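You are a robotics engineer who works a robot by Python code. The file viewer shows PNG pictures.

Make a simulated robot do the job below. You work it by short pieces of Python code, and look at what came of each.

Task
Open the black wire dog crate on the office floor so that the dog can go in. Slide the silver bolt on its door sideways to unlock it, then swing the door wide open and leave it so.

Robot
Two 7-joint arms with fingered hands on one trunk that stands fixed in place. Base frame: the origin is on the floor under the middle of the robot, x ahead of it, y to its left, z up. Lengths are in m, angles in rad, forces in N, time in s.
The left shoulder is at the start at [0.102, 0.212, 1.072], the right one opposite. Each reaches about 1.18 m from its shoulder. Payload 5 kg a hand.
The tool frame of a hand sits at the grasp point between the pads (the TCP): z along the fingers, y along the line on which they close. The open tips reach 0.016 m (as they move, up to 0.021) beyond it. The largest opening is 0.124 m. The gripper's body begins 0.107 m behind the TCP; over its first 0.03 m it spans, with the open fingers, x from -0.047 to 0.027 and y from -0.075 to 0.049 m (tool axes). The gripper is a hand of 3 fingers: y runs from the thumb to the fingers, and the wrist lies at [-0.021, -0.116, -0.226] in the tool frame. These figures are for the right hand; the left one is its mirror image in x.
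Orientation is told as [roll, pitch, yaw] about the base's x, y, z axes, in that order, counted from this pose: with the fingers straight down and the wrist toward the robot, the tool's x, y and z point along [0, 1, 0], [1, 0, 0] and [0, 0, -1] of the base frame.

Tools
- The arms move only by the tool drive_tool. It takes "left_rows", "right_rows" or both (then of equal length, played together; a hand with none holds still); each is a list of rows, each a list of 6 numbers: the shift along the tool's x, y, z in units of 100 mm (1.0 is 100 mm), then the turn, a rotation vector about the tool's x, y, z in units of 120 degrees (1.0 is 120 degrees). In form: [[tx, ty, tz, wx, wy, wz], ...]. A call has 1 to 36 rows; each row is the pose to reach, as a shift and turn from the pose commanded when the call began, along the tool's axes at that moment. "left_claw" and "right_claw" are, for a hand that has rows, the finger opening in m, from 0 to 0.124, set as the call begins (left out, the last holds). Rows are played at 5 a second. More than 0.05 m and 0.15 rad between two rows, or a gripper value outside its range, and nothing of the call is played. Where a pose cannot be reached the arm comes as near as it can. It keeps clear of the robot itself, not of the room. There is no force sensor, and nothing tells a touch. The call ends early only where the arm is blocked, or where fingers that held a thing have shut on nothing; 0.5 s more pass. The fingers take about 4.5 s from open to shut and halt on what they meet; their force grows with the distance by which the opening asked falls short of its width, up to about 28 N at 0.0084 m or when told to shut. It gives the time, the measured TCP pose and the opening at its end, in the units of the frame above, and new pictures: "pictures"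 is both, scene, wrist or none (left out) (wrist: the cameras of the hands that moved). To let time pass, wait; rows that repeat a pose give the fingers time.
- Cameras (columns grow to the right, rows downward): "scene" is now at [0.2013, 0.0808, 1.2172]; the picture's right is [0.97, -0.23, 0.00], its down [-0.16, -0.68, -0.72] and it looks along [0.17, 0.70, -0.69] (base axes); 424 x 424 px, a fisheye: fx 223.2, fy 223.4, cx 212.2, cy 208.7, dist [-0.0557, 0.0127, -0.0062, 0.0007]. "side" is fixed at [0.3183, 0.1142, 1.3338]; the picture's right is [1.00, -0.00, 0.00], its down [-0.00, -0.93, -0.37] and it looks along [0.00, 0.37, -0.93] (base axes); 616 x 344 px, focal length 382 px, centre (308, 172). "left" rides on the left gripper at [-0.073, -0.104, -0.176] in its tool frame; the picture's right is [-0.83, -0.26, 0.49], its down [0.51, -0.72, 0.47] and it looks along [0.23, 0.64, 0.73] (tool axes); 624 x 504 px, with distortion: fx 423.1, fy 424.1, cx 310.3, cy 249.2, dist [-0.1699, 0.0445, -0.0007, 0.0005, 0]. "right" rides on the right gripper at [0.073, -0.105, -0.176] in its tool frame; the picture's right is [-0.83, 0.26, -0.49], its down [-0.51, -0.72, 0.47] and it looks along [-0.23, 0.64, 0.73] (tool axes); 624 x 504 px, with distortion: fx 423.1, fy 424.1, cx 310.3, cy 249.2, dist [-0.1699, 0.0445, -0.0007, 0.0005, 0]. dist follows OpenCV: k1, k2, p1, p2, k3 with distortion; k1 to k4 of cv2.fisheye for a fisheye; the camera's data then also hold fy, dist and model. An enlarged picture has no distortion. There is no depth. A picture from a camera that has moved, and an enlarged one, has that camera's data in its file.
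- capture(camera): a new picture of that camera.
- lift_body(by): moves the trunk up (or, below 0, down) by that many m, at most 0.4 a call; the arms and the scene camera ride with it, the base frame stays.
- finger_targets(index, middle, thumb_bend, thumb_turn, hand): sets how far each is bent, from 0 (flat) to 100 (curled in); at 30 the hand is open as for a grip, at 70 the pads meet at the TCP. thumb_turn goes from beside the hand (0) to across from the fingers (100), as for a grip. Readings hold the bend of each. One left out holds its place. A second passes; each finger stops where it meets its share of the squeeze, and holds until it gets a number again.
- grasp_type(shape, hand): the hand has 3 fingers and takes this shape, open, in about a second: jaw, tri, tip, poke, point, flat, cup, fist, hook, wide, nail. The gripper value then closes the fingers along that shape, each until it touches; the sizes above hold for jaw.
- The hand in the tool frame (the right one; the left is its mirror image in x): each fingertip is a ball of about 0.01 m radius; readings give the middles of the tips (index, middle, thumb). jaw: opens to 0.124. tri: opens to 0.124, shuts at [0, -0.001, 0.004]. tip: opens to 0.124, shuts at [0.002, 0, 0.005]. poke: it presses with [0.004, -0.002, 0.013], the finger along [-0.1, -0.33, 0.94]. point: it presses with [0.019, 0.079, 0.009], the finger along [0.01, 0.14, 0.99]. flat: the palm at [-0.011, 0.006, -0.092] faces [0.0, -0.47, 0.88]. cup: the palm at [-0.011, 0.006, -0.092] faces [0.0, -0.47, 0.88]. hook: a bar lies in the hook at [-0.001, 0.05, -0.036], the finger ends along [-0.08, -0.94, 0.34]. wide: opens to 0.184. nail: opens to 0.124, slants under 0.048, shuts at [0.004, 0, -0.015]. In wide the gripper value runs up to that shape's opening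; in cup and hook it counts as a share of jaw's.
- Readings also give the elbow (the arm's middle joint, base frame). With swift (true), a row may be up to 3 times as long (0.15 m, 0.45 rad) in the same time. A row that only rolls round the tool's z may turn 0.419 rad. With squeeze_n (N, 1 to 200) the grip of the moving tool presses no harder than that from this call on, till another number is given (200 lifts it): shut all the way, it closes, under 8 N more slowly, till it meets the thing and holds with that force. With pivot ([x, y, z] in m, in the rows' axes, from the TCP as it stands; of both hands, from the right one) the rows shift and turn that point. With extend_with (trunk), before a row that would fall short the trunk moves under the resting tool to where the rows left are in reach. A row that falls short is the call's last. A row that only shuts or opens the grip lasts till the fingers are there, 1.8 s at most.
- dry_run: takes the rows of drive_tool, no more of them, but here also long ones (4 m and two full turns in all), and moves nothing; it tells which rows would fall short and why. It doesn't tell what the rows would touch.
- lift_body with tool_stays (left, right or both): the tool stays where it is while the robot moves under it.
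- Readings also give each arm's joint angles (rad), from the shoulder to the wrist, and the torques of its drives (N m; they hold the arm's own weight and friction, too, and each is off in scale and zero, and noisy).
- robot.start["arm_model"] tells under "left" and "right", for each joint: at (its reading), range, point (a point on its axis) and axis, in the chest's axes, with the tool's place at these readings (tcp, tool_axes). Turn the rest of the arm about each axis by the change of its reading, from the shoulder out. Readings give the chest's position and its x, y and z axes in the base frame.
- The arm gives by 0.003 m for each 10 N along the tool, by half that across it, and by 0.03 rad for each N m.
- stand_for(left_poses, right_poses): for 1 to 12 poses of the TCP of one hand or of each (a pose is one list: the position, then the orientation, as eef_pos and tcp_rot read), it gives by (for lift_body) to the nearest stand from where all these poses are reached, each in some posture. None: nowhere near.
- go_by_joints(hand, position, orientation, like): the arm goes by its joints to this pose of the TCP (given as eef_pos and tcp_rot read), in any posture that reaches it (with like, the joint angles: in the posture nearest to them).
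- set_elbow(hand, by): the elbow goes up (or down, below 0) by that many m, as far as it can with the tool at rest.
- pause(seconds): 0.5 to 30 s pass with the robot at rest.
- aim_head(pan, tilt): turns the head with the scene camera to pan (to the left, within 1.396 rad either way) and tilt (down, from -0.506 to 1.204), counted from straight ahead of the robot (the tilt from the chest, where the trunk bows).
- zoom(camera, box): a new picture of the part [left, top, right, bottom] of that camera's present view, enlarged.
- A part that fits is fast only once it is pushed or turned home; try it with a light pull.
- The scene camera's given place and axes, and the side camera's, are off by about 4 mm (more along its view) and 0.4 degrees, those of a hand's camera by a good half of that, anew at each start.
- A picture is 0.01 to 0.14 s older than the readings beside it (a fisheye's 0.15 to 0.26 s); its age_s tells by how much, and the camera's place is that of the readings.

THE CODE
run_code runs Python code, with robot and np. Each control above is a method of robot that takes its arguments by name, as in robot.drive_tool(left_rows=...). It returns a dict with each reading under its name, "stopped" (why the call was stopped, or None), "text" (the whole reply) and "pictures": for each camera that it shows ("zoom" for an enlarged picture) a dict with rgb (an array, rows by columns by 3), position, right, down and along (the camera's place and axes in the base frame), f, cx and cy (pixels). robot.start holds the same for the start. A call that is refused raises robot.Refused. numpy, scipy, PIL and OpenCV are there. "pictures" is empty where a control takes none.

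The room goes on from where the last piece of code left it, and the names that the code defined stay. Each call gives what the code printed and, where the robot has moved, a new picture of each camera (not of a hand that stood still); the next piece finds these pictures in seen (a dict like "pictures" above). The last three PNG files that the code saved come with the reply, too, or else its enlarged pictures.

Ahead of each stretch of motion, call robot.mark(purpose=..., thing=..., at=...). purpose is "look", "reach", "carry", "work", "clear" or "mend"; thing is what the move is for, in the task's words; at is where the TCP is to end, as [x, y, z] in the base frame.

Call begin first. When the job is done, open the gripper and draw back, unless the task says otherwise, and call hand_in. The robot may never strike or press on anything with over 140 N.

Request:
begin()

```text
The code runs in /workdir/runs/start0.
clock: 0.0
left_eef_pos: [0.4501, 0.5408, 0.5725]
left_tcp_rot: [0.001, -0.001, 0.001]
left_opening: 0.1236
left_shape: jaw
left_bend: [30.0, 30.0, 30.0, 97.0]
left_fingertips: [[-0.0087, 0.071, 0.0039], [0.0154, 0.0708, 0.005], [0.0003, -0.0718, 0.0019]]
left_joint angles: [-0.079, 0.705, 0.579, 2.15, 0.876, -0.998, 0.007]
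left_joint torques: [-1.26, 21.02, 13.95, 10.91, 0.27, 1.23, -0.04]
left_elbow: [-0.1069, 0.5355, 0.7907]
right_eef_pos: [0.7849, 0.1283, 0.5727]
right_tcp_rot: [-0.001, 0.0, 0.001]
right_opening: 0.1238
right_shape: jaw
right_bend: [30.0, 30.0, 30.0, 97.0]
right_fingertips: [[0.009, 0.0703, 0.004], [-0.016, 0.073, 0.0048], [-0.0004, -0.0715, 0.0015]]
right_joint angles: [1.726, 0.274, -1.52, 1.559, -2.679, 1.332, -1.742]
right_joint torques: [36.72, -4.12, 15.42, 2.18, -1.44, -0.05, 0.22]
right_elbow: [0.5169, -0.3067, 0.8528]
trunk travel left (down, up): [-0.261, 0.303]
chest position: [0.0857, 0.0012, 1.0855]
chest axes: [[0.8003, 0.0003, -0.5996], [-0.0004, 1.0, 0.0], [0.5996, 0.0002, 0.8003]]
head pan, tilt: [1.335, 0.768]
at 0 s; pictures: scene, right, left, side
```

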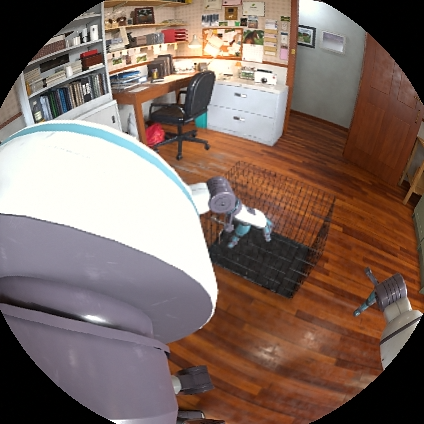

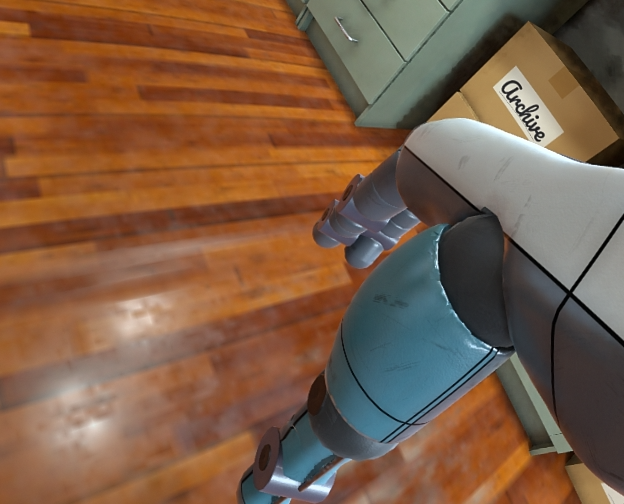

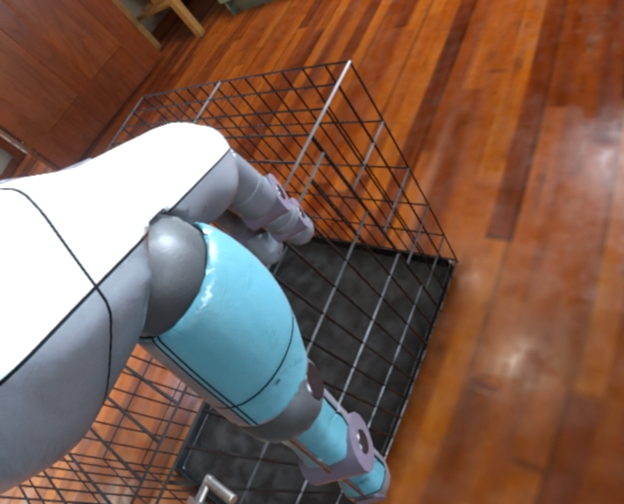

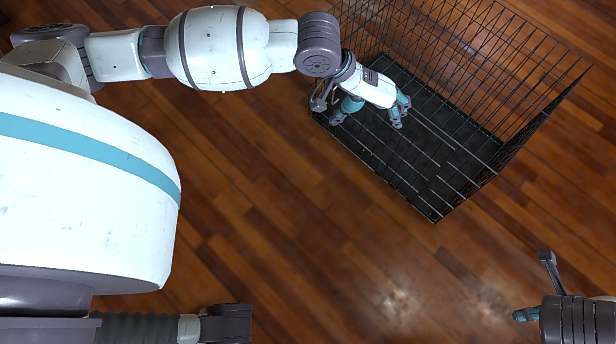

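```python
import json
print(robot.start.keys())
print(robot.start["arm_model"])
for k,v in robot.start["pictures"].items():
    print(k,{a:b for a,b in v.items() if a!='rgb'})
z1=robot.zoom(camera="side",box=[290,0,610,240])
z2=robot.zoom(camera="scene",box=[190,150,350,310])
z3=robot.zoom(camera="side",box=[290,60,380,150])
for z in (z1,z2,z3):
    print(z['text']); print({a:(b if a!='rgb' else b.shape) for a,b in z['pictures']['zoom'].items()})
```

```text
dict_keys(['stopped', 'text', 'clock', 'left_eef_pos', 'left_tcp_rot', 'left_opening', 'left_shape', 'left_bend', 'left_fingertips', 'left_joint angles', 'left_joint torques', 'left_elbow', 'right_eef_pos', 'right_tcp_rot', 'right_opening', 'right_shape', 'right_bend', 'right_fingertips', 'right_joint angles', 'right_joint torques', 'right_elbow', 'trunk travel left (down, up)', 'chest position', 'chest axes', 'head pan, tilt', 'pictures', 'arm_model'])
{'left': {'at': [-0.07889, 0.70476, 0.58015, 2.15025, 0.87633, -0.99868, 0.00681], 'range': [[-1.15192, 2.96706], [-0.40143, 2.56563], [-2.56563, 2.56563], [0.03491, 2.51327], [-2.86234, 2.86234], [-2.00713, 2.00713], [-3.00197, 3.00197]], 'point': [[0.02, 0.128, 0.0], [0.02, 0.2117, 0.0], [0.0114, 0.3047, -0.109], [0.0222, 0.5367, -0.3529], [0.1439, 0.5636, -0.2773], [0.3703, 0.562, -0.08], [0.4231, 0.562, -0.0953]], 'axis': [[0.0, -1.0, 0.0], [0.9969, 0.0, -0.0788], [0.0601, -0.6478, 0.7594], [0.5038, -0.6371, -0.5834], [-0.754, 0.0053, -0.6569], [-0.0016, -1.0, -0.0062], [-0.9605, -0.0002, 0.2783]], 'slides': [False, False, False, False, False, False, False], 'tcp': [0.5982, 0.5407, -0.1911], 'tool_axes': [[-0.0003, 1.0, -0.0003], [0.8003, 0.0004, 0.5996], [0.5996, 0.0, -0.8003]]}, 'right': {'at': [1.72543, 0.27489, -1.52053, 1.55788, -2.67838, 1.33256, -1.74271],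 'range': [[-1.15192, 2.96706], [-0.40143, 2.56563], [-2.56563, 2.56563], [0.03491, 2.51327], [-2.86234, 2.86234], [-2.00713, 2.00713], [-3.00197, 3.00197]], 'point': [[0.02, -0.1279, 0.0], [0.02, -0.2117, 0.0], [0.1565, -0.2507, 0.0213], [0.4843, -0.3071, 0.0742], [0.5568, -0.1819, 0.0927], [0.6386, 0.1057, 0.1207], [0.6914, 0.1057, 0.1054]], 'axis': [[0.0, -1.0, 0.0], [0.154, 0.0, -0.9881], [0.951, -0.2714, 0.1482], [-0.1673, -0.0483, 0.9847], [0.2723, 0.9577, 0.0932], [-0.2737, 0.17, -0.9467], [0.9607, 0.0003, -0.2777]], 'slides': [False, False, False, False, False, False, False], 'tcp': [0.8665, 0.127, 0.0097], 'tool_axes': [[-0.0006, 1.0, -0.0009], [0.7999, 0.001, 0.6001], [0.6001, -0.0004, -0.7999]]}}
scene {'position': array([0.2013, 0.0808, 1.2172]), 'right': array([ 0.9724, -0.2331,  0.    ]), 'down': array([-0.1619, -0.6753, -0.7195]), 'along': array([ 0.1677,  0.6997, -0.6944]), 'f': 223.2, 'cx': 212.2, 'cy': 208.7, 'fy': 223.4, 'dist': array([-0.0557,  0.0127, -0.0062,  0.0007]), 'model': 'fisheye', 'age_s': 0.207}
right {'position': array([0.6782, 0.2   , 0.7494]), 'right': array([ 0.2618, -0.8302,  0.4923]), 'down': array([-0.7208, -0.5074, -0.4723]), 'along': array([ 0.6418, -0.2311, -0.7311]), 'f': 423.1, 'cx': 310.3, 'cy': 249.2, 'fy': 424.1, 'dist': array([-0.1699,  0.0445, -0.0007,  0.0005,  0.    ]), 'model': 'radial', 'age_s': 0.03}
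left {'position': array([0.3448, 0.4676, 0.7512]), 'right': array([-0.262 , -0.8307, -0.4914]), 'down': array([-0.7227,  0.5063, -0.4705]), 'along': array([ 0.6397,  0.2317, -0.7329]), 'f': 423.1, 'cx': 310.3, 'cy': 249.2, 'fy': 424.1, 'dist': array([-0.1699,  0.0445, -0.0007,  0.0005,  0.    ]), 'model': 'radial', 'age_s': 0.039}
side {'position': array([0.3183, 0.1142, 1.3338]), 'right': array([ 1.   , -0.001,  0.   ]), 'down': array([-9.000e-04, -9.301e-01, -3.674e-01]), 'along': array([ 4.000e-04,  3.674e-01, -9.301e-01]), 'f': 382.4, 'cx': 308.0, 'cy': 172.0, 'age_s': 0.077}
1.43 times; it has an f, cx and cy of its own
{'position': array([0.3183, 0.1142, 1.3338]), 'right': array([ 1.   , -0.001,  0.   ]), 'down': array([-9.000e-04, -9.301e-01, -3.674e-01]), 'along': array([ 4.000e-04,  3.674e-01, -9.301e-01]), 'f': 548.1, 'cx': 174.5, 'cy': 246.5, 'age_s': 0.077, 'rgb': (344, 616, 3)}
2.06 times; it has an f, cx and cy of its own
{'position': array([0.2013, 0.0808, 1.2172]), 'right': array([ 0.9724, -0.2331,  0.    ]), 'down': array([-0.1619, -0.6753, -0.7195]), 'along': array([ 0.1677,  0.6997, -0.6944]), 'f': 459.4, 'cx': 49.6, 'cy': 148.3, 'age_s': 0.207, 'rgb': (424, 424, 3)}
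3.82 times; it has an f, cx and cy of its own
{'position': array([0.3183, 0.1142, 1.3338]), 'right': array([ 1.   , -0.001,  0.   ]), 'down': array([-9.000e-04, -9.301e-01, -3.674e-01]), 'along': array([ 4.000e-04,  3.674e-01, -9.301e-01]), 'f': 1461.7, 'cx': 204.8, 'cy': 428.1, 'age_s': 0.077, 'rgb': (344, 616, 3)}
at 0 s; pictures: 002_zoom.png, 003_zoom.png, 004_zoom.png
```

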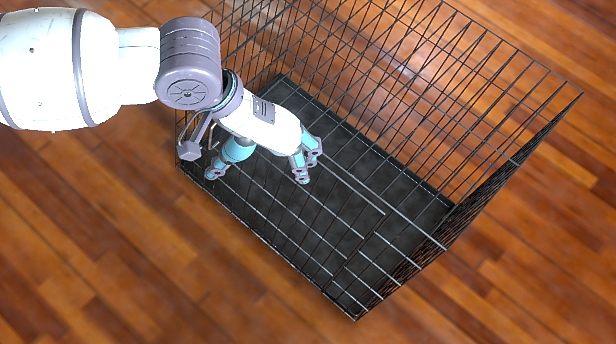

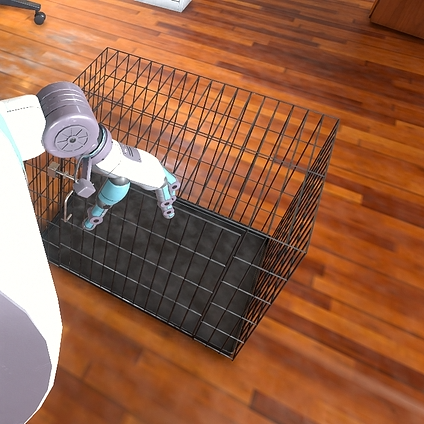

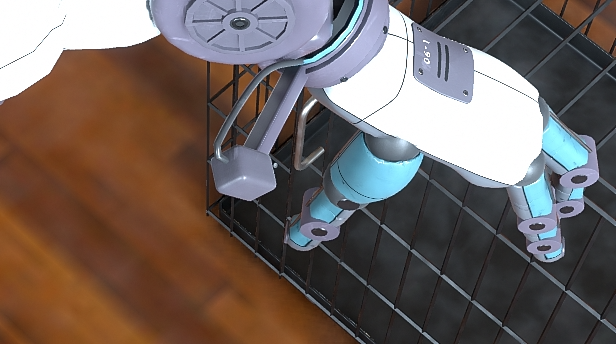

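```python
from PIL import Image
import cv2
def save(p,name,s=2):
    im=Image.fromarray(p['rgb']); im=im.resize((int(im.width*s),int(im.height*s)),Image.LANCZOS); im.save(name)
za=robot.zoom(camera="scene",box=[195,190,255,250])['pictures']['zoom']
zb=robot.zoom(camera="scene",box=[200,155,345,305])['pictures']['zoom']
zc=robot.zoom(camera="left",box=[120,384,280,504])['pictures']['zoom']
save(za,'a.png');save(zb,'b.png',2.5);save(zc,'c.png',1.5)
```

```text
at 0 s; pictures: a.png, b.png, c.png
```

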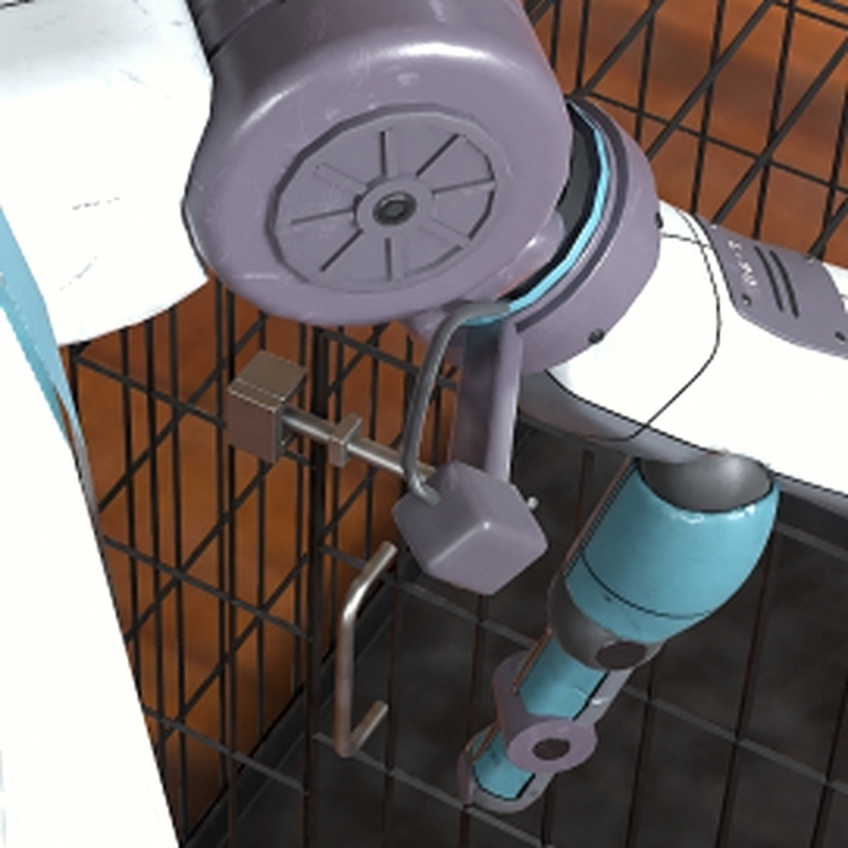

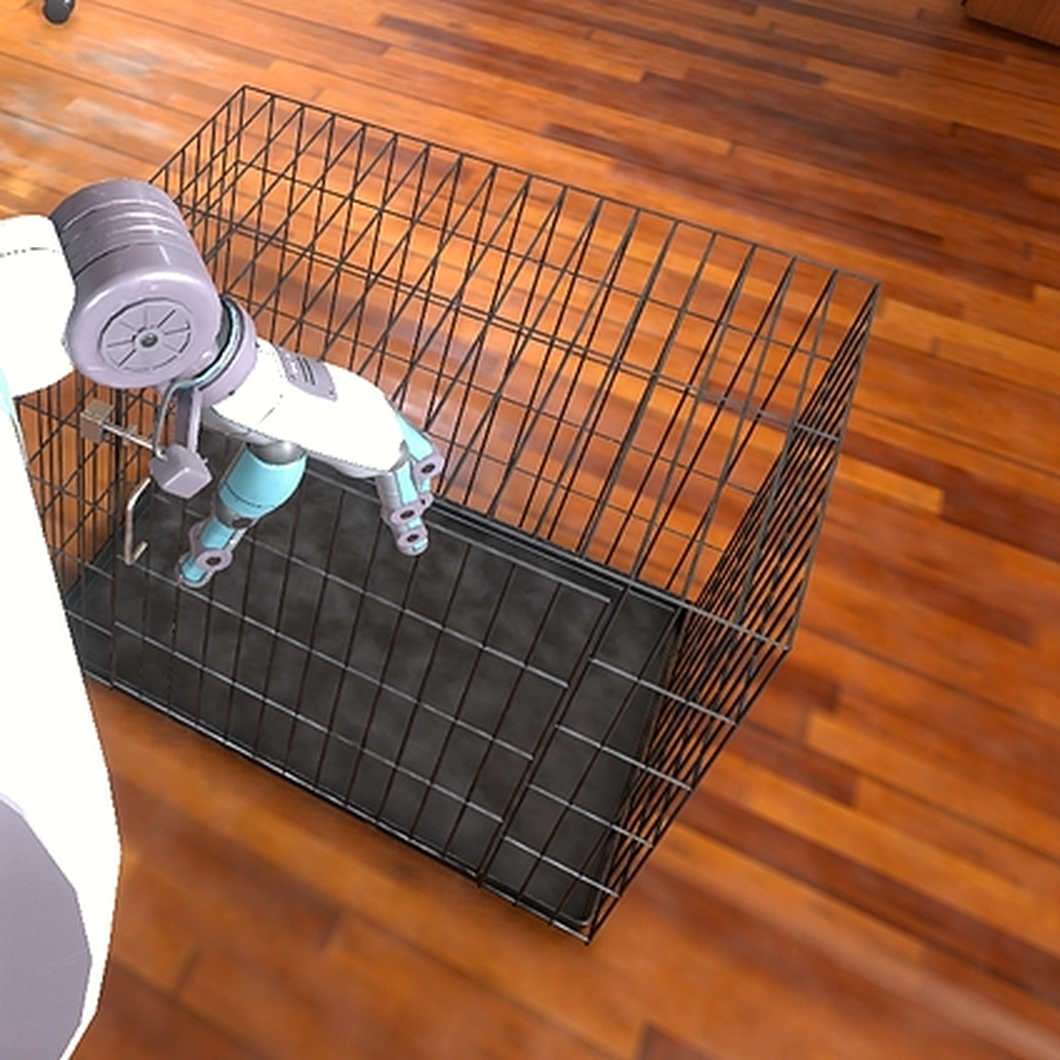

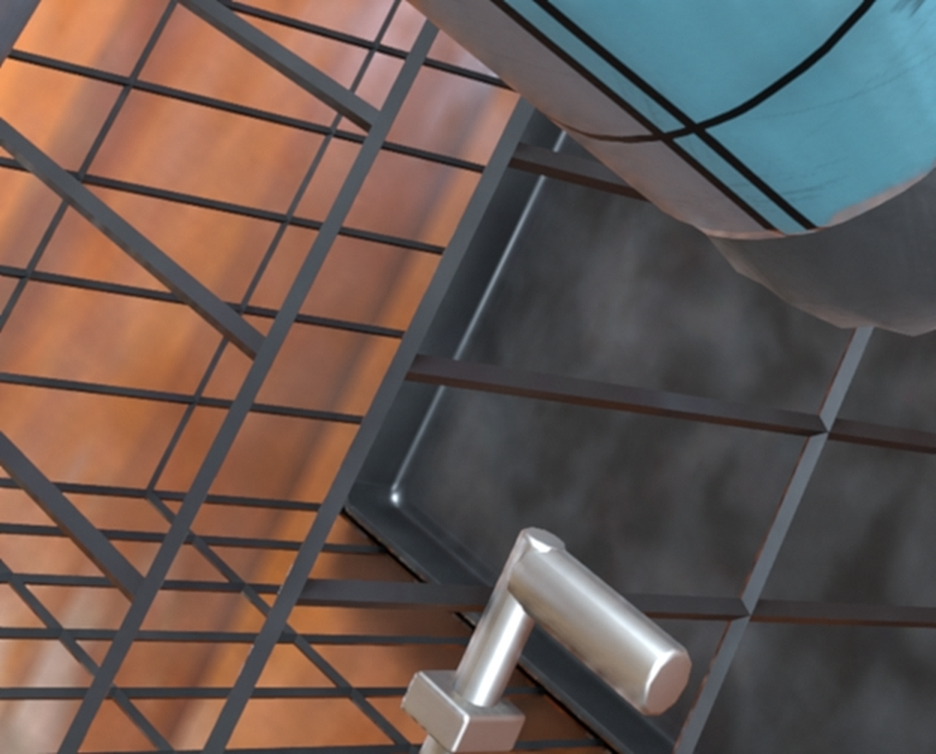

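```python
np.set_printoptions(precision=4,suppress=True)
def ray(p,u,v,s=1.0):
    u=(u+0.5)/s-0.5; v=(v+0.5)/s-0.5
    fy=p.get('fy',p['f'])
    K=np.array([[p['f'],0,p['cx']],[0,fy,p['cy']],[0,0,1.]])
    pt=np.array([[[u,v]]],float)
    if p.get('model')=='fisheye': x,y=cv2.fisheye.undistortPoints(pt,K,np.array(p['dist'],float))[0,0]
    elif p.get('model')=='radial': x,y=cv2.undistortPointsIter(pt,K,np.array(p['dist'],float),None,None,(3,100,1e-9))[0,0]
    else: x,y=(u-p['cx'])/p['f'],(v-p['cy'])/fy
    d=x*np.array(p['right'])+y*np.array(p['down'])+np.array(p['along'])
    return np.array(p['position'],float),d/np.linalg.norm(d)
def tri(*rs):
    A=np.zeros((3,3));b=np.zeros(3)
    for o,d in rs:
        M=np.eye(3)-np.outer(d,d);A+=M;b+=M@o
    x=np.linalg.solve(A,b)
    return x,[float(np.round(np.linalg.norm(np.cross(x-o,d)),4)) for o,d in rs]
def proj(p,X,s=1.0):
    X=np.atleast_2d(X)-np.array(p['position'])
    c=np.stack([X@p['right'],X@p['down'],X@p['along']],1)
    fy=p.get('fy',p['f'])
    K=np.array([[p['f'],0,p['cx']],[0,fy,p['cy']],[0,0,1.]])
    if p.get('model')=='fisheye': uv=cv2.fisheye.projectPoints(c[None],np.zeros(3),np.zeros(3),K,np.array(p['dist'],float))[0][0]
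    elif p.get('model')=='radial': uv=cv2.projectPoints(c,np.zeros(3),np.zeros(3),K,np.array(p['dist'],float))[0][:,0]
    else: uv=np.stack([c[:,0]/c[:,2]*p['f']+p['cx'],c[:,1]/c[:,2]*fy+p['cy']],1)
    return (uv+0.5)*s-0.5
def onplane(r,p0,n):
    o,d=r; return o+d*((np.array(p0)-o)@n)/(d@n)
P0=robot.start['pictures']; Z1=z1['pictures']['zoom'];Z3=z3['pictures']['zoom']
print('FRB',tri(ray(zb,588,943,2.5),ray(Z1,356,320),ray(P0['left'],456,262)))
print('FRT',tri(ray(zb,790,648,2.5),ray(Z1,446,250),ray(P0['left'],350,61)))
print('BRT',tri(ray(zb,879,284,2.5),ray(Z1,583,92),ray(P0['left'],143,96)))
print('FLB',onplane(ray(Z3,208,212),[0,0,0.003],np.array([0,0,1.])))
print('handle bottom corner',tri(ray(za,345,750,2),ray(Z3,299,166)))
print('handle bottom root',tri(ray(za,383,708,2),ray(Z3,322,149)))
zd=robot.zoom(camera="side",box=[395,120,515,230])['pictures']['zoom']
ze=robot.zoom(camera="left",box=[270,40,480,290])['pictures']['zoom']
zf=robot.zoom(camera="scene",box=[265,235,330,300])['pictures']['zoom']
save(zd,'a.png');save(ze,'b.png',2);save(zf,'c.png',2)
```

```text
FRB (array([0.7633, 0.4328, 0.0182]), [0.0061, 0.0068, 0.0007])
FRT (array([0.7615, 0.4318, 0.503 ]), [0.0042, 0.0043, 0.0003])
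BRT (array([1.0682, 0.74  , 0.5041]), [0.0049, 0.0051, 0.0002])
FLB [0.3224 0.8814 0.003 ]
handle bottom corner (array([0.3983, 0.7493, 0.2995]), [0.0042, 0.0042])
handle bottom root (array([0.418 , 0.7679, 0.2955]), [0.0043, 0.0043])
at 0 s; pictures: a.png, b.png, c.png
```

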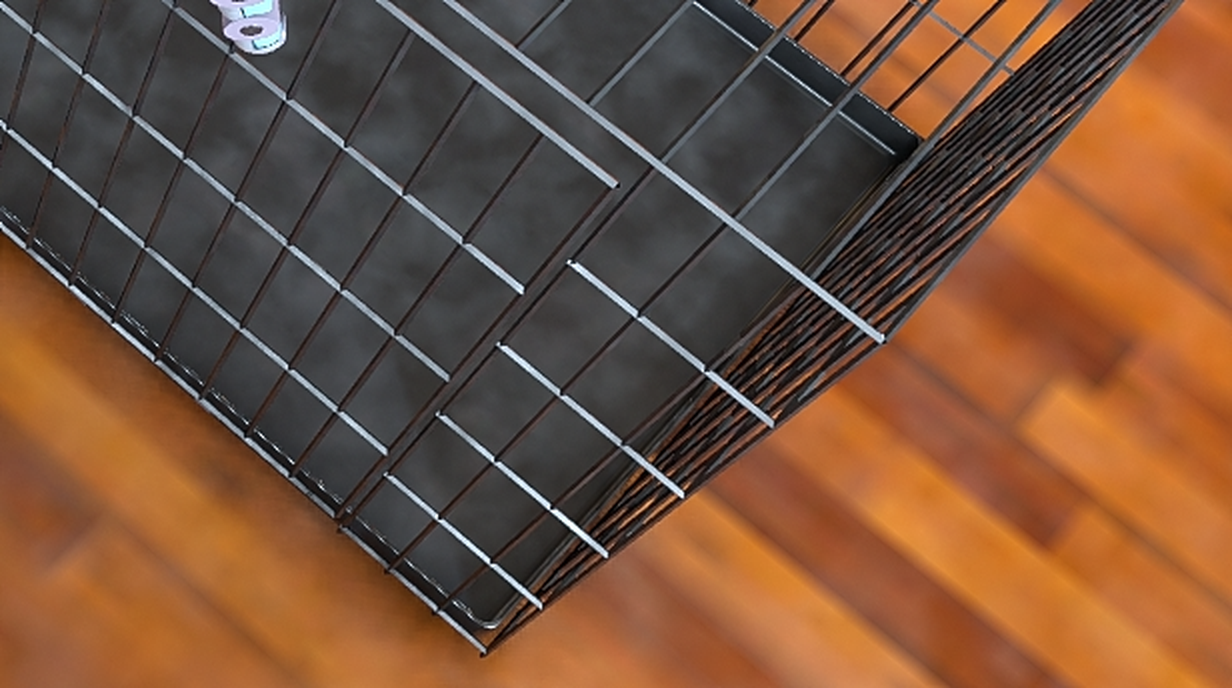

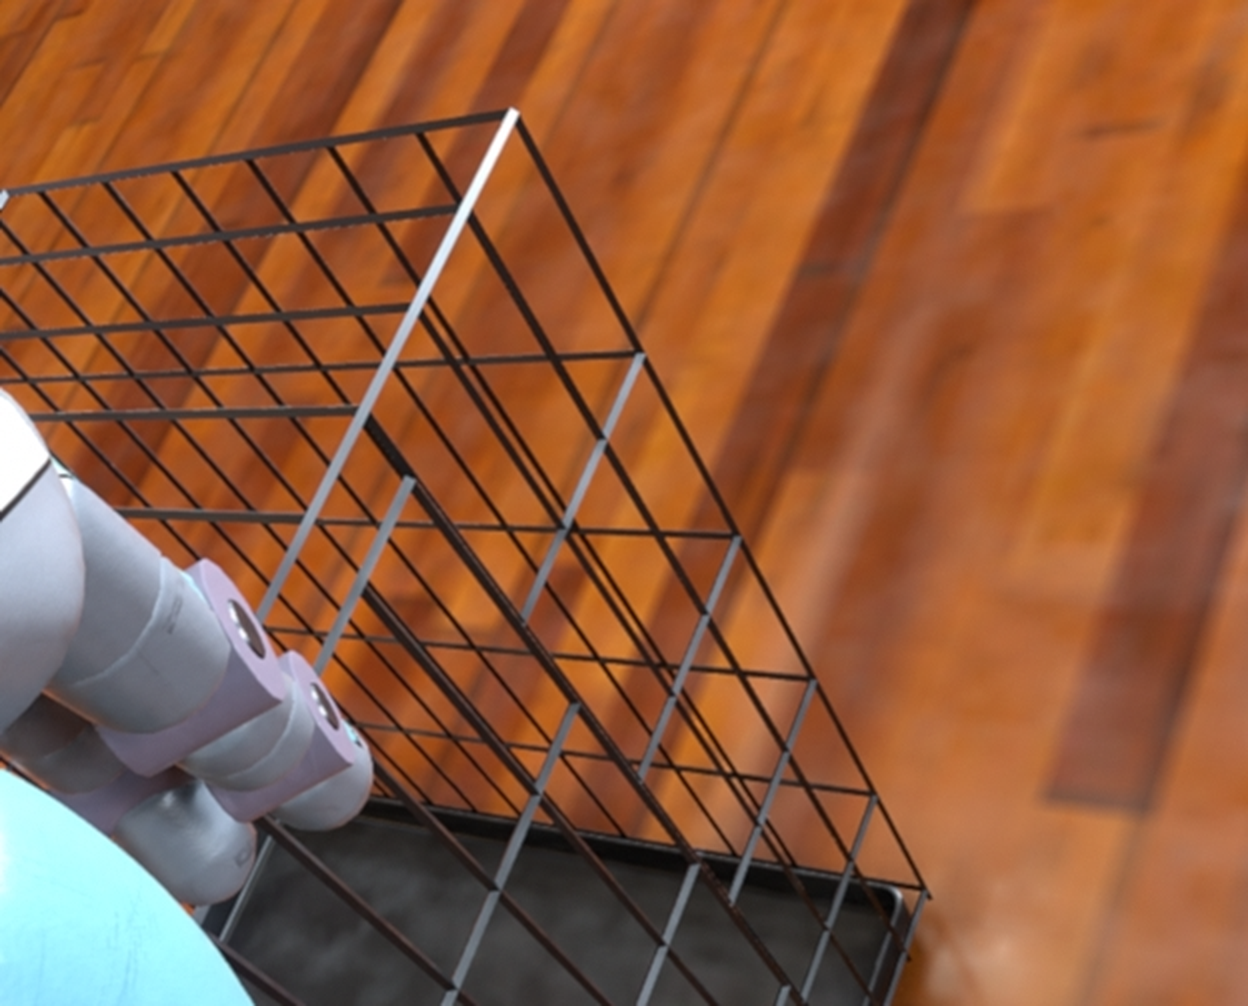

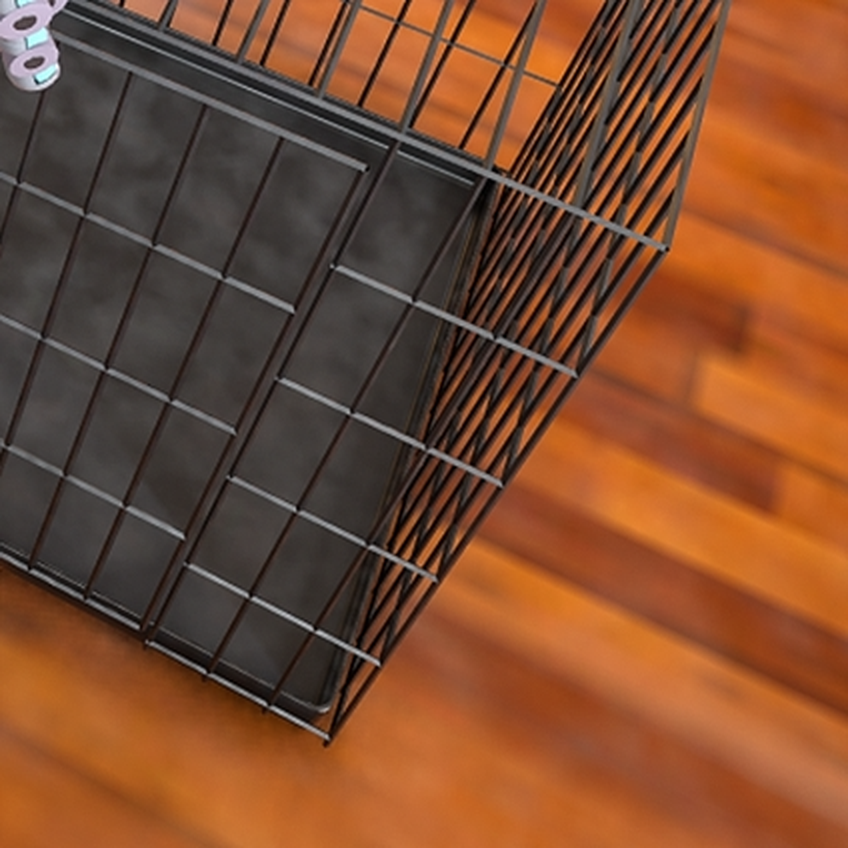

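```python
from scipy.optimize import least_squares
from scipy.spatial.transform import Rotation as Rot
zg=robot.zoom(camera="left",box=[110,70,200,140])['pictures']['zoom']
zh=robot.zoom(camera="scene",box=[203,208,241,250])['pictures']['zoom']
zi=robot.zoom(camera="side",box=[300,60,370,130])['pictures']['zoom']
save(zg,'a.png',1.5);save(zh,'b.png',2.5);save(zi,'c.png',2)
print('doorTR',tri(ray(zd,617,185,2),ray(ze,411,481,2),ray(zf,366,167,2)))
print('FRT',tri(ray(zd,885,341,2),ray(ze,515,112,2),ray(zf,667,248,2)))
print('FRB',tri(ray(zd,484,652,2),ray(ze,926,891,2),ray(zf,329,738,2)))
print('rod end',tri(ray(za,533,502,2),ray(zc,541,542,1.5)))
```

```text
doorTR (array([0.6803, 0.5056, 0.4817]), [0.004, 0.0006, 0.0036])
FRT (array([0.7623, 0.4319, 0.5023]), [0.0042, 0.0002, 0.004])
FRB (array([0.7576, 0.4295, 0.0304]), [0.0043, 0.0005, 0.0044])
rod end (array([ 0.9827,  2.0534, -1.1516]), [0.0008, 0.0008])
at 0 s; pictures: a.png, b.png, c.png
```

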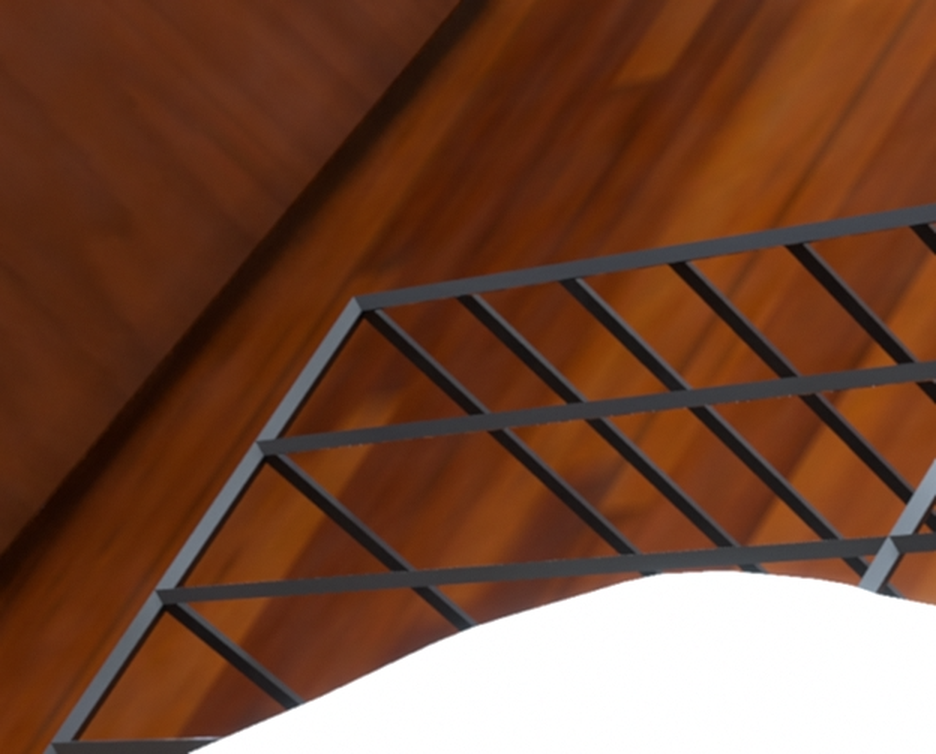

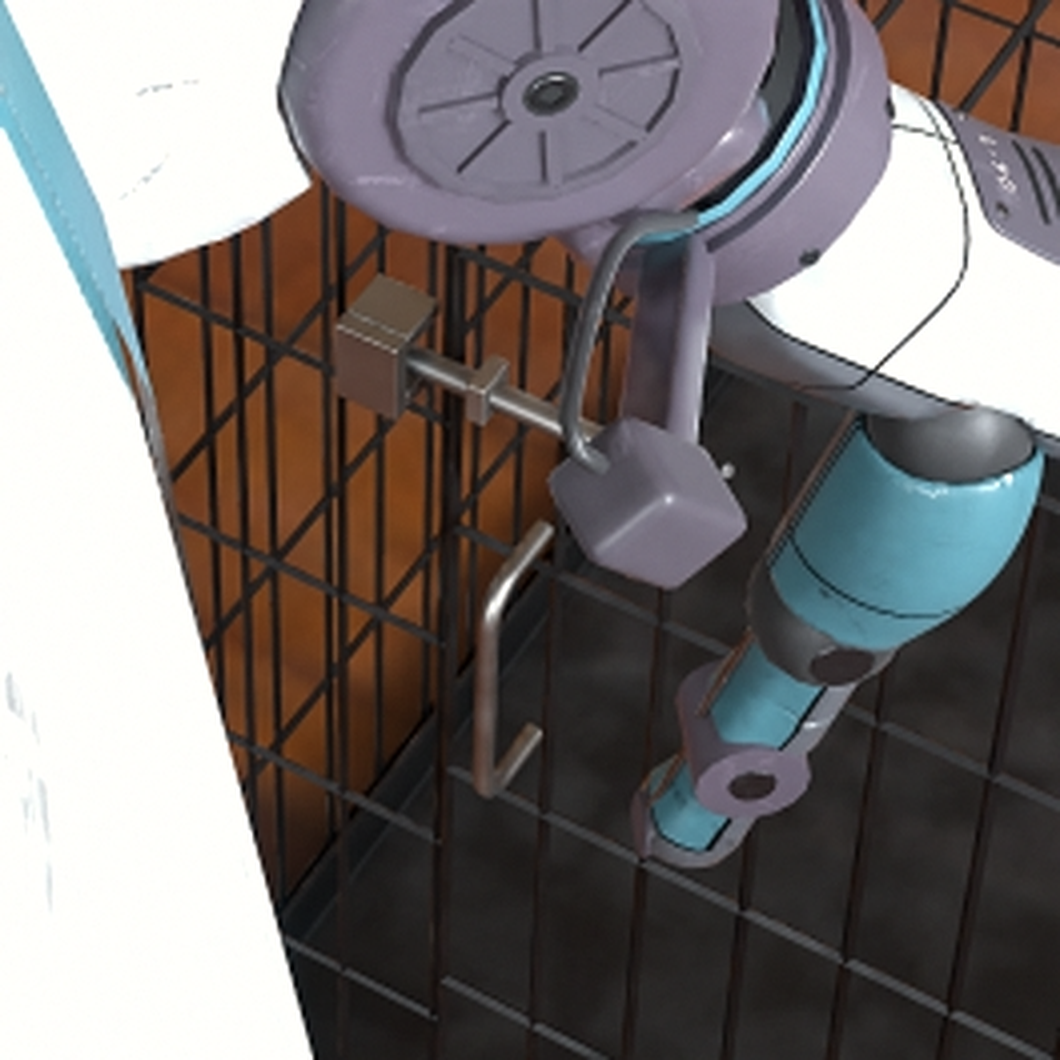

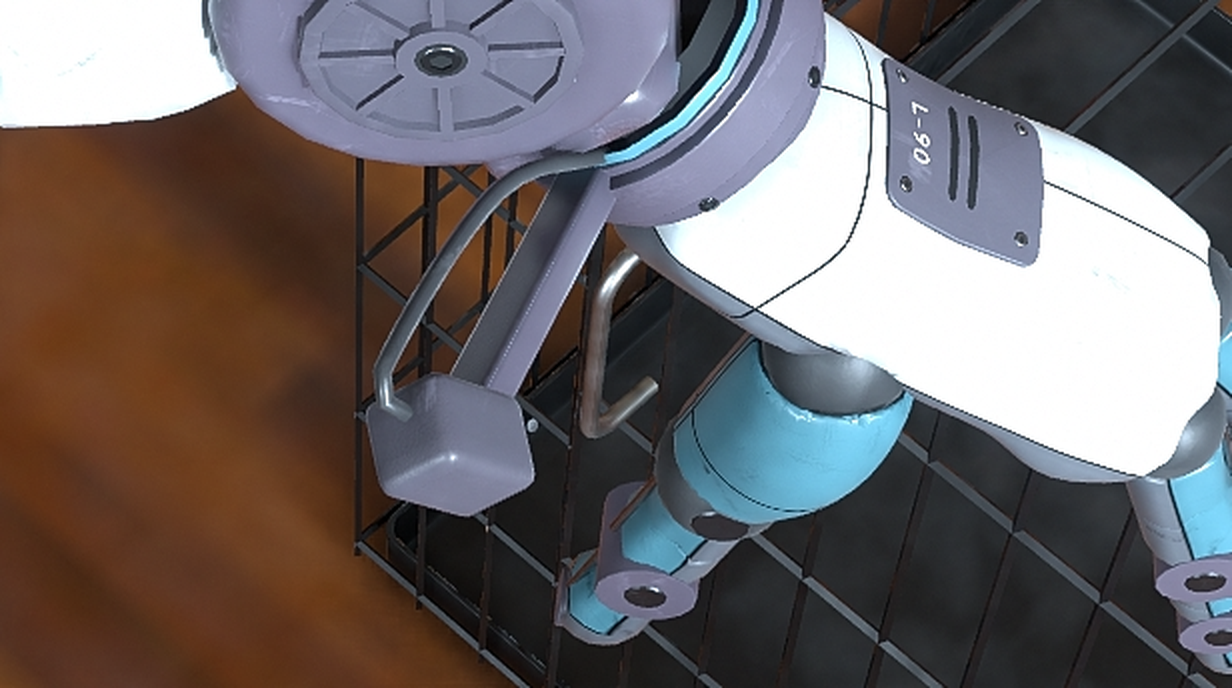

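```python
def corr(p,e):
    q=dict(p);R=Rot.from_rotvec(e[3:6]).as_matrix()
    q['position']=np.array(p['position'])+e[:3]
    for k in('right','down','along'): q[k]=R@np.array(p[k])
    return q
names=['x0','y0','yaw','W','D','H','zb','ud','nd','zd','uh','nh','zh0','zh1']
x0=[0.762,0.432,-np.pi/4,0.62,0.435,0.502,0.015,-0.11,-0.005,0.48,-0.48,-0.033,0.30,0.37]
def frame(x):
    u=np.array([np.cos(x[2]),np.sin(x[2]),0]);n=np.array([-np.sin(x[2]),np.cos(x[2]),0])
    return np.array([x[0],x[1],0]),u,n
def pts(x):
    O,u,n=frame(x);d=dict(zip(names,x));C=lambda a,b,c:O+a*u+b*n+np.array([0,0,c])
    return dict(FRT=C(0,0,d['H']),FRB=C(0,0,d['zb']),BRT=C(0,d['D'],d['H']),BLT=C(-d['W'],d['D'],d['H']),FLB=C(-d['W'],0,d['zb']),
      DTR=C(d['ud'],d['nd'],d['zd']),HB=C(d['uh'],d['nh'],d['zh0']),HT=C(d['uh'],d['nh'],d['zh1']),MRT=C(0,d['D']/2,d['H']))
obs=[('FRT',1,zd,885,341,2),('FRT',2,ze,515,113,2),('FRT',0,zf,667,248,2),
('FRB',1,zd,484,651,2),('FRB',2,ze,926,890,2),('FRB',0,zf,329,738,2),
('DTR',1,zd,617,186,2),('DTR',2,ze,411,482,2),('DTR',0,zf,366,168,2),
('BRT',0,zb,879,284,2.5),('BRT',1,Z1,583,92,1),('BRT',2,zg,360,304,1.5),
('BLT',0,zb,245,86,2.5),('FLB',1,zi,358,545,2),
('HB',0,zh,487,786,2.5),('HB',1,zi,592,428,2),('HT',0,zh,492,600,2.5),('HT',1,zi,603,292,2),('MRT',0,zb,839,438,2.5),('MRT',2,P0['left'],220,82,1)]
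def res(v):
    x=v[:14];E=v[14:].reshape(3,6);P=pts(x);r=[]
    for k,c,p,u,w,s in obs:
        o,d=ray(corr(p,E[c]),u,w,s);X=P[k]-o
        sig=max(0.0005,0.8/p['f']) if k[0]!='H' else 0.002
        r+=list(np.cross(X/np.linalg.norm(X),d)/sig)
    for c,k in enumerate((1,1,0.6)):
        r+=list(E[c,:3]/(0.004*k))+list(E[c,3:]/(0.006*k))
    r.append((x[6]-0.012)/0.006)
    return np.array(r)
sol=least_squares(res,np.r_[x0,np.zeros(18)])
xs=sol.x[:14];E=sol.x[14:].reshape(3,6)
sd=np.sqrt(np.diag(np.linalg.inv(sol.jac.T@sol.jac)))
for a,b,c in zip(names,xs,sd):print(a,round(b,4),round(c,4))
print(E,sol.cost)
O,U,N=frame(xs);Zv=np.array([0,0,1.])
C=lambda a,b,c:O+a*U+b*N+c*Zv
toC=lambda X:np.array([(X-O)@U,(X-O)@N,X[2]])
for dn in(-0.005,-0.01,-0.015,-0.02):
    print(dn,'scene rod',toC(onplane(ray(corr(zh,E[0]),415,358,2.5),C(0,dn,0),N)),toC(onplane(ray(corr(zh,E[0]),560,420,2.5),C(0,dn,0),N)),'left',toC(onplane(ray(corr(zc,E[2]),530,568,1.5),C(0,dn,0),N)),toC(onplane(ray(corr(zc,E[2]),475,692,1.5),C(0,dn,0),N)))
for a in[(410,372),(297,593),(824,432),(749,608)]:
    print('door wire',toC(onplane(ray(corr(zc,E[2]),*a,1.5),C(0,xs[8],0),N)))
for a in[(462,251),(456,527),(449,768),(545,527),(537,735),(137,283)]:
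    print('door pts',toC(onplane(ray(corr(zh,E[0]),*a,2.5),C(0,xs[8],0),N)))
```

```text
x0 0.7658 0.0032
y0 0.4332 0.0025
yaw -0.7824 0.0031
W 0.6201 0.003
D 0.4417 0.003
H 0.4984 0.0026
zb 0.0141 0.0046
ud -0.1105 0.0009
nd -0.0051 0.0012
zd 0.4769 0.0029
uh -0.4774 0.0063
nh -0.0439 0.0093
zh0 0.3146 0.0165
zh1 0.3936 0.0151
[[-0.0004  0.0014  0.0001  0.001  -0.0003  0.0015]
 [-0.0013 -0.0025  0.0003 -0.0015 -0.003  -0.0019]
 [ 0.0006  0.0004 -0.0005  0.0042  0.0024  0.0007]] 4.060763317607111
-0.005 scene rod [-0.5259 -0.005   0.4281] [-0.4804 -0.005   0.429 ] left [-0.4411 -0.005   0.4293] [-0.4607 -0.005   0.429 ]
-0.01 scene rod [-0.523  -0.01    0.4343] [-0.4779 -0.01    0.4351] left [-0.4389 -0.01    0.4353] [-0.4581 -0.01    0.435 ]
-0.015 scene rod [-0.52   -0.015   0.4404] [-0.4753 -0.015   0.4413] left [-0.4367 -0.015   0.4414] [-0.4555 -0.015   0.441 ]
-0.02 scene rod [-0.5171 -0.02    0.4466] [-0.4728 -0.02    0.4474] left [-0.4345 -0.02    0.4474] [-0.453  -0.02    0.4471]
door wire [-0.4136 -0.0051  0.4755]
door wire [-0.4465 -0.0051  0.4768]
door wire [-0.4136 -0.0051  0.366 ]
door wire [-0.4459 -0.0051  0.3661]
door pts [-0.512  -0.0051  0.477 ]
door pts [-0.5115 -0.0051  0.3664]
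door pts [-0.5117 -0.0051  0.2552]
door pts [-0.4833 -0.0051  0.3835]
door pts [-0.4824 -0.0051  0.291 ]
door pts [-0.6181 -0.0051  0.4083]
at 0 s; pictures: none, as the robot has not moved
```

```python
zcc=corr(zc,E[2])
for z in(0.436,0.439,0.442):
    print(z,'root',toC(onplane(ray(zcc,530,568,1.5),[0,0,z],Zv)),'tip',toC(onplane(ray(zcc,667,681,1.5),[0,0,z],Zv)))
d=(C(-0.4375,-0.04,0.439)-zcc['position'])@zcc['along'];print('knob dia',70/1.5/zc['f']*d,'rod dia',50/1.5/zc['f']*d)
R0=np.array([[0,1,0],[1,0,0],[0,0,-1.]]).T
def Rof(rpy): return Rot.from_euler('xyz',rpy).as_matrix()@R0
def rpyof(R): return Rot.from_matrix(R@R0.T).as_euler('xyz')
def rows(p0,Rc,poses):
    return [list(map(float,np.r_[Rc.T@(p-p0)*10,Rot.from_matrix(Rc.T@R).as_rotvec()/np.radians(120)])) for p,R in poses]
def Rtilt(a):
    a=np.radians(a);z=-np.cos(a)*Zv+np.sin(a)*N;return np.stack([np.cross(U,z),U,z],1)
Hn=C(-0.1105,-0.005,0)
def swing(p,R,th):
    Q=Rot.from_euler('z',th,degrees=True).as_matrix();return Hn+Q@(p-Hn),Q@R
pl=np.array(robot.start['left_eef_pos']);Rl=Rof(robot.start['left_tcp_rot'])
for a in(30,45,60):
    R=Rtilt(a);g=C(-0.4375,-0.033,0.44);g2=g+0.035*U
    ps=[(g-0.06*R[:,2],R),(g,R),(g2,R)]+[swing(g2,R,t) for t in range(10,121,10)]
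    r=robot.dry_run(left_rows=rows(pl,Rl,ps));print(a,r['text'])
```

```text
0.436 root [-0.4386 -0.0106  0.436 ] tip [-0.4386 -0.0448  0.436 ]
0.439 root [-0.4375 -0.013   0.439 ] tip [-0.4375 -0.0469  0.439 ]
0.442 root [-0.4364 -0.0155  0.442 ] tip [-0.4364 -0.0491  0.442 ]
knob dia 0.010784786938372311 rod dia 0.00770341924169451
30 left hand would fall short: row 15 (row 15: the arm would meet the other arm; short by 0.008 m and 0.035 rad; the last pose is in reach with the trunk moved by 0.1 m; with extend_with the robot looks for a place from which the rows are in reach)
left fingertips at the last pose, as now bent (base frame): [[0.66, 0.285, 0.432], [0.638, 0.291, 0.444], [0.616, 0.148, 0.439]]
45 left hand would fall short: row 15 (row 15: the arm would meet the other arm; short by 0.037 m and 0.122 rad; the last pose is in reach with the trunk moved by 0.05 m; with extend_with the robot looks for a place from which the rows are in reach)
left fingertips at the last pose, as now bent (base frame): [[0.658, 0.285, 0.431], [0.64, 0.29, 0.448], [0.616, 0.149, 0.439]]
60 left hand would fall short: row 15 (row 15: the arm would meet the other arm; short by 0.045 m and 0.157 rad; another posture of the arm reaches the last pose; with extend_with the robot looks for a place from which the rows are in reach)
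left fingertips at the last pose, as now bent (base frame): [[0.655, 0.286, 0.431], [0.642, 0.29, 0.452], [0.616, 0.149, 0.44]]
at 0 s; pictures: scene, side
```

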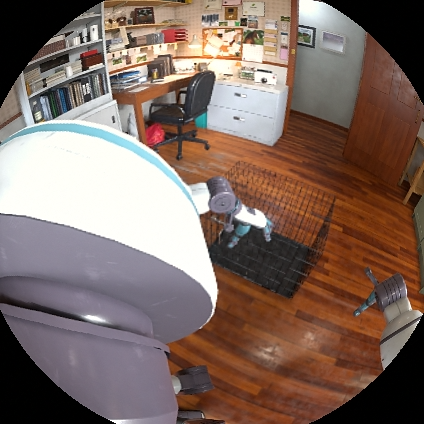

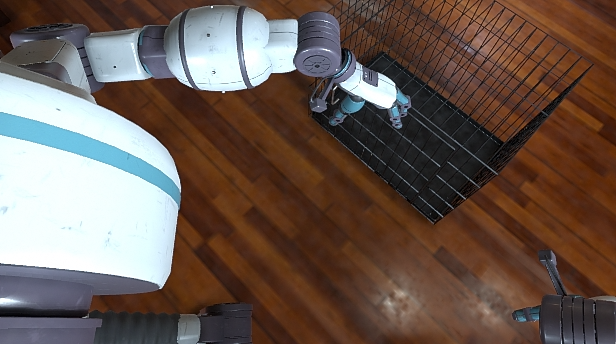

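```python
g=C(-0.4375,-0.034,0.439)
robot.mark(purpose="reach",thing="silver bolt on the crate door",at=[float(v) for v in g])
r=robot.grasp_type(shape="tip",hand="left");print(r['text'])
```

```text
clock: 0.9
left_eef_pos: [0.4501, 0.5408, 0.5725]
left_tcp_rot: [0.001, -0.001, 0.003]
left_opening: 0.1191
left_shape: tip
left_bend: [32.0, 90.0, 30.0, 97.0]
left_fingertips: [[-0.0001, 0.0674, 0.0043], [0.0135, -0.0042, -0.0511], [0.0003, -0.0718, 0.0019]]
left_joint angles: [-0.08, 0.703, 0.581, 2.15, 0.876, -0.998, 0.007]
left_joint torques: [-0.93, 20.89, 13.24, 10.62, 0.28, 1.24, -0.02]
left_elbow: [-0.1081, 0.5362, 0.7883]
right_eef_pos: [0.7849, 0.1279, 0.5728]
right_tcp_rot: [-0.001, 0.0, 0.001]
right_opening: 0.1238
right_shape: jaw
right_bend: [30.0, 30.0, 30.0, 97.0]
right_fingertips: [[0.009, 0.0703, 0.004], [-0.016, 0.073, 0.0048], [-0.0004, -0.0715, 0.0015]]
right_joint angles: [1.726, 0.276, -1.52, 1.559, -2.679, 1.332, -1.744]
right_joint torques: [37.96, -2.14, 14.01, 3.36, -1.27, -0.17, 0.32]
right_elbow: [0.5184, -0.3058, 0.854]
trunk travel left (down, up): [-0.261, 0.303]
chest position: [0.0857, 0.0012, 1.0855]
chest axes: [[0.8003, 0.0, -0.5996], [0.0, 1.0, 0.0], [0.5996, 0.0, 0.8003]]
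head pan, tilt: [1.335, 0.768]
at 1 s; pictures: scene, left, side
```

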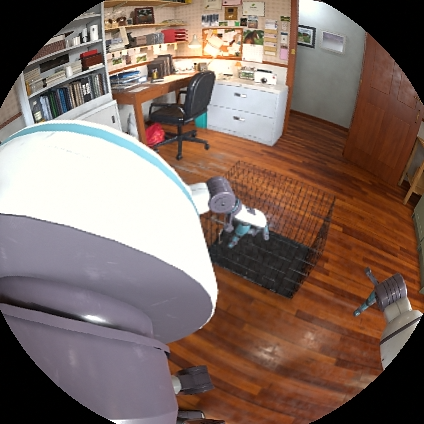

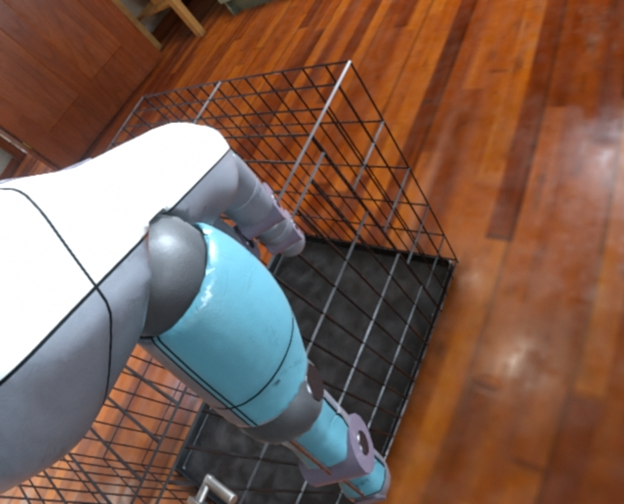

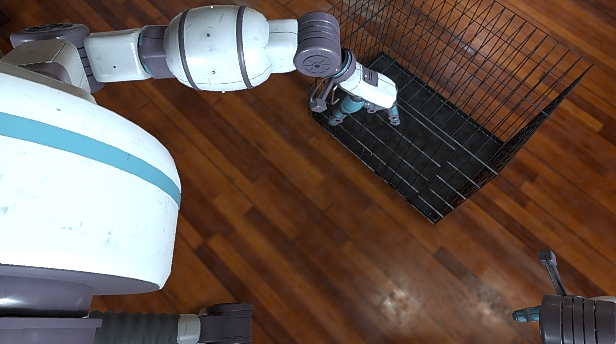

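```python
Rg=Rtilt(40)
def interp(p0,Ra,p1,Rb,n,ease=True):
    w=Rot.from_matrix(Ra.T@Rb).as_rotvec();out=[]
    for i in range(1,n+1):
        t=i/n
        if ease:t=0.5*t+0.5*(3*t*t-2*t**3)
        out.append((p0+(p1-p0)*t,Ra@Rot.from_rotvec(w*t).as_matrix()))
    return out
cmd=[pl.copy(),Rl.copy()]
def go(ps,**k):
    r=robot.drive_tool(left_rows=rows(cmd[0],cmd[1],ps),**k)
    cmd[0],cmd[1]=ps[-1][0].copy(),ps[-1][1].copy()
    print(r['text']);print('stopped',r['stopped'],'cmd',cmd[0],rpyof(cmd[1]));return r
gt=g-0.005*Rg[:,2]
pre=gt-0.02*N+0.05*Zv
robot.mark(purpose="reach",thing="silver bolt on the crate door",at=[float(v) for v in gt])
r=go(interp(pl,Rl,pre,Rg,11),left_claw=0.045)
```

```text
clock: 3.6
left_eef_pos: [0.4167, 0.7004, 0.4925]
left_tcp_rot: [0.696, -0.003, -0.786]
left_opening: 0.044
left_shape: tip
left_bend: [55.0, 93.0, 57.0, 100.0]
left_fingertips: [[-0.0016, 0.0309, 0.005], [0.0124, -0.0039, -0.0569], [0.0001, -0.0344, 0.0042]]
left_joint angles: [-0.349, 0.841, 0.546, 1.778, 1.791, -0.333, -1.845]
left_joint torques: [-4.8, 18.66, 15.97, 7.92, 0.67, 0.85, 0.01]
left_elbow: [-0.1345, 0.5821, 0.8768]
right_eef_pos: [0.785, 0.128, 0.573]
right_tcp_rot: [-0.001, -0.001, 0.001]
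right_opening: 0.1238
right_shape: jaw
right_bend: [30.0, 30.0, 30.0, 97.0]
right_fingertips: [[0.009, 0.0703, 0.004], [-0.016, 0.073, 0.0048], [-0.0004, -0.0715, 0.0015]]
right_joint angles: [1.728, 0.276, -1.52, 1.56, -2.677, 1.333, -1.744]
right_joint torques: [37.46, -2.51, 14.45, 3.02, -1.33, -0.11, 0.42]
right_elbow: [0.5149, -0.3061, 0.8547]
left joints allow a turn about the tool's z of: [5.236, -6.283]
trunk travel left (down, up): [-0.261, 0.303]
chest position: [0.0871, 0.0007, 1.0834]
chest axes: [[0.7998, 0.0, -0.6002], [0.0, 1.0, 0.0], [0.6002, 0.0, 0.7998]]
head pan, tilt: [1.335, 0.768]
stopped None cmd [0.4152 0.7011 0.4928] [ 0.6981  0.     -0.7824]
at 4 s; pictures: scene, left, side
```

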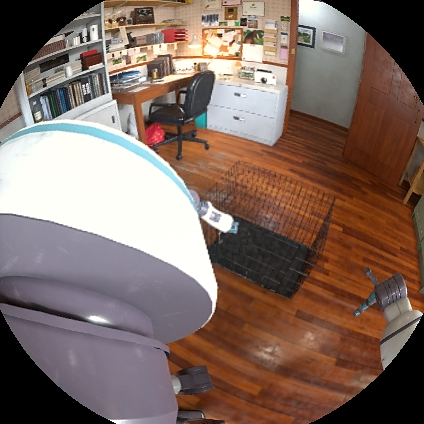

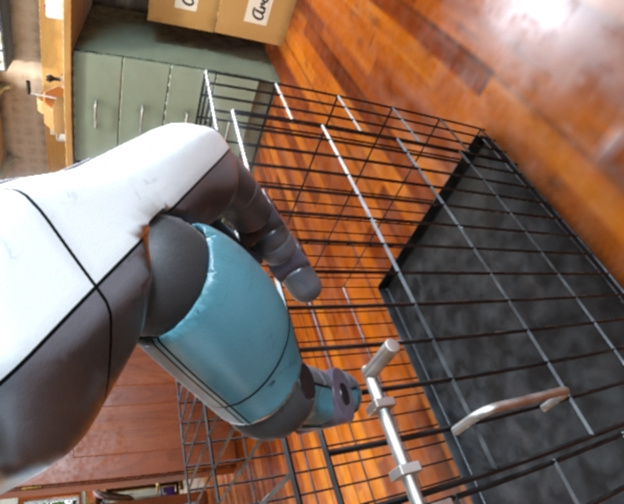

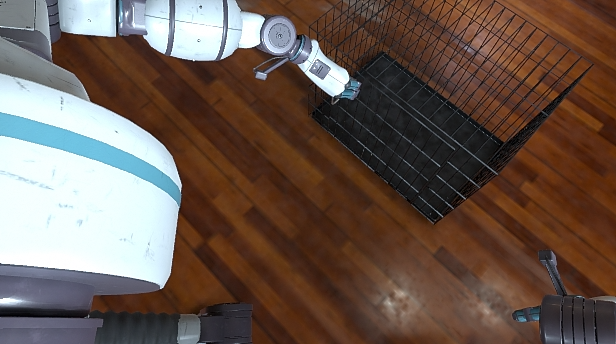

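```python
L1=robot.capture(camera="left")['pictures']['left']
zj=robot.zoom(camera="left",box=[270,260,450,430])['pictures']['zoom']
zk=robot.zoom(camera="left",box=[330,330,470,504])['pictures']['zoom']
from PIL import ImageDraw
def over(p,Xs,name,s=2,rad=None):
    im=Image.fromarray(p['rgb']); im=im.resize((int(im.width*s),int(im.height*s)),Image.LANCZOS);dr=ImageDraw.Draw(im)
    for i,(u,v) in enumerate(proj(p,np.array(Xs),s)):
        dr.ellipse([u-3,v-3,u+3,v+3],outline=(0,255,0))
        if rad and rad[i]:
            q=rad[i]*p['f']*s/((np.array(Xs[i])-p['position'])@p['along']);dr.ellipse([u-q,v-q,u+q,v+q],outline=(255,255,0))
    im.save(name)
def tips(r): return [np.array(r['left_eef_pos'])+Rof(r['left_tcp_rot'])@np.array(t) for t in r['left_fingertips']]
T=tips(r)
over(zj,[T[0],T[2],C(-0.4375,-0.013,0.439),C(-0.4375,-0.047,0.439)],'a.png',2,[0.01,0.01,0,0])
save(zk,'b.png',2)
print(zj['position'],Rof(r['left_tcp_rot']).T@(zj['position']-r['left_eef_pos']))
```

```text
[0.2235 0.6548 0.5818] [-0.0722 -0.104  -0.1771]
at 4 s; pictures: a.png, b.png
```

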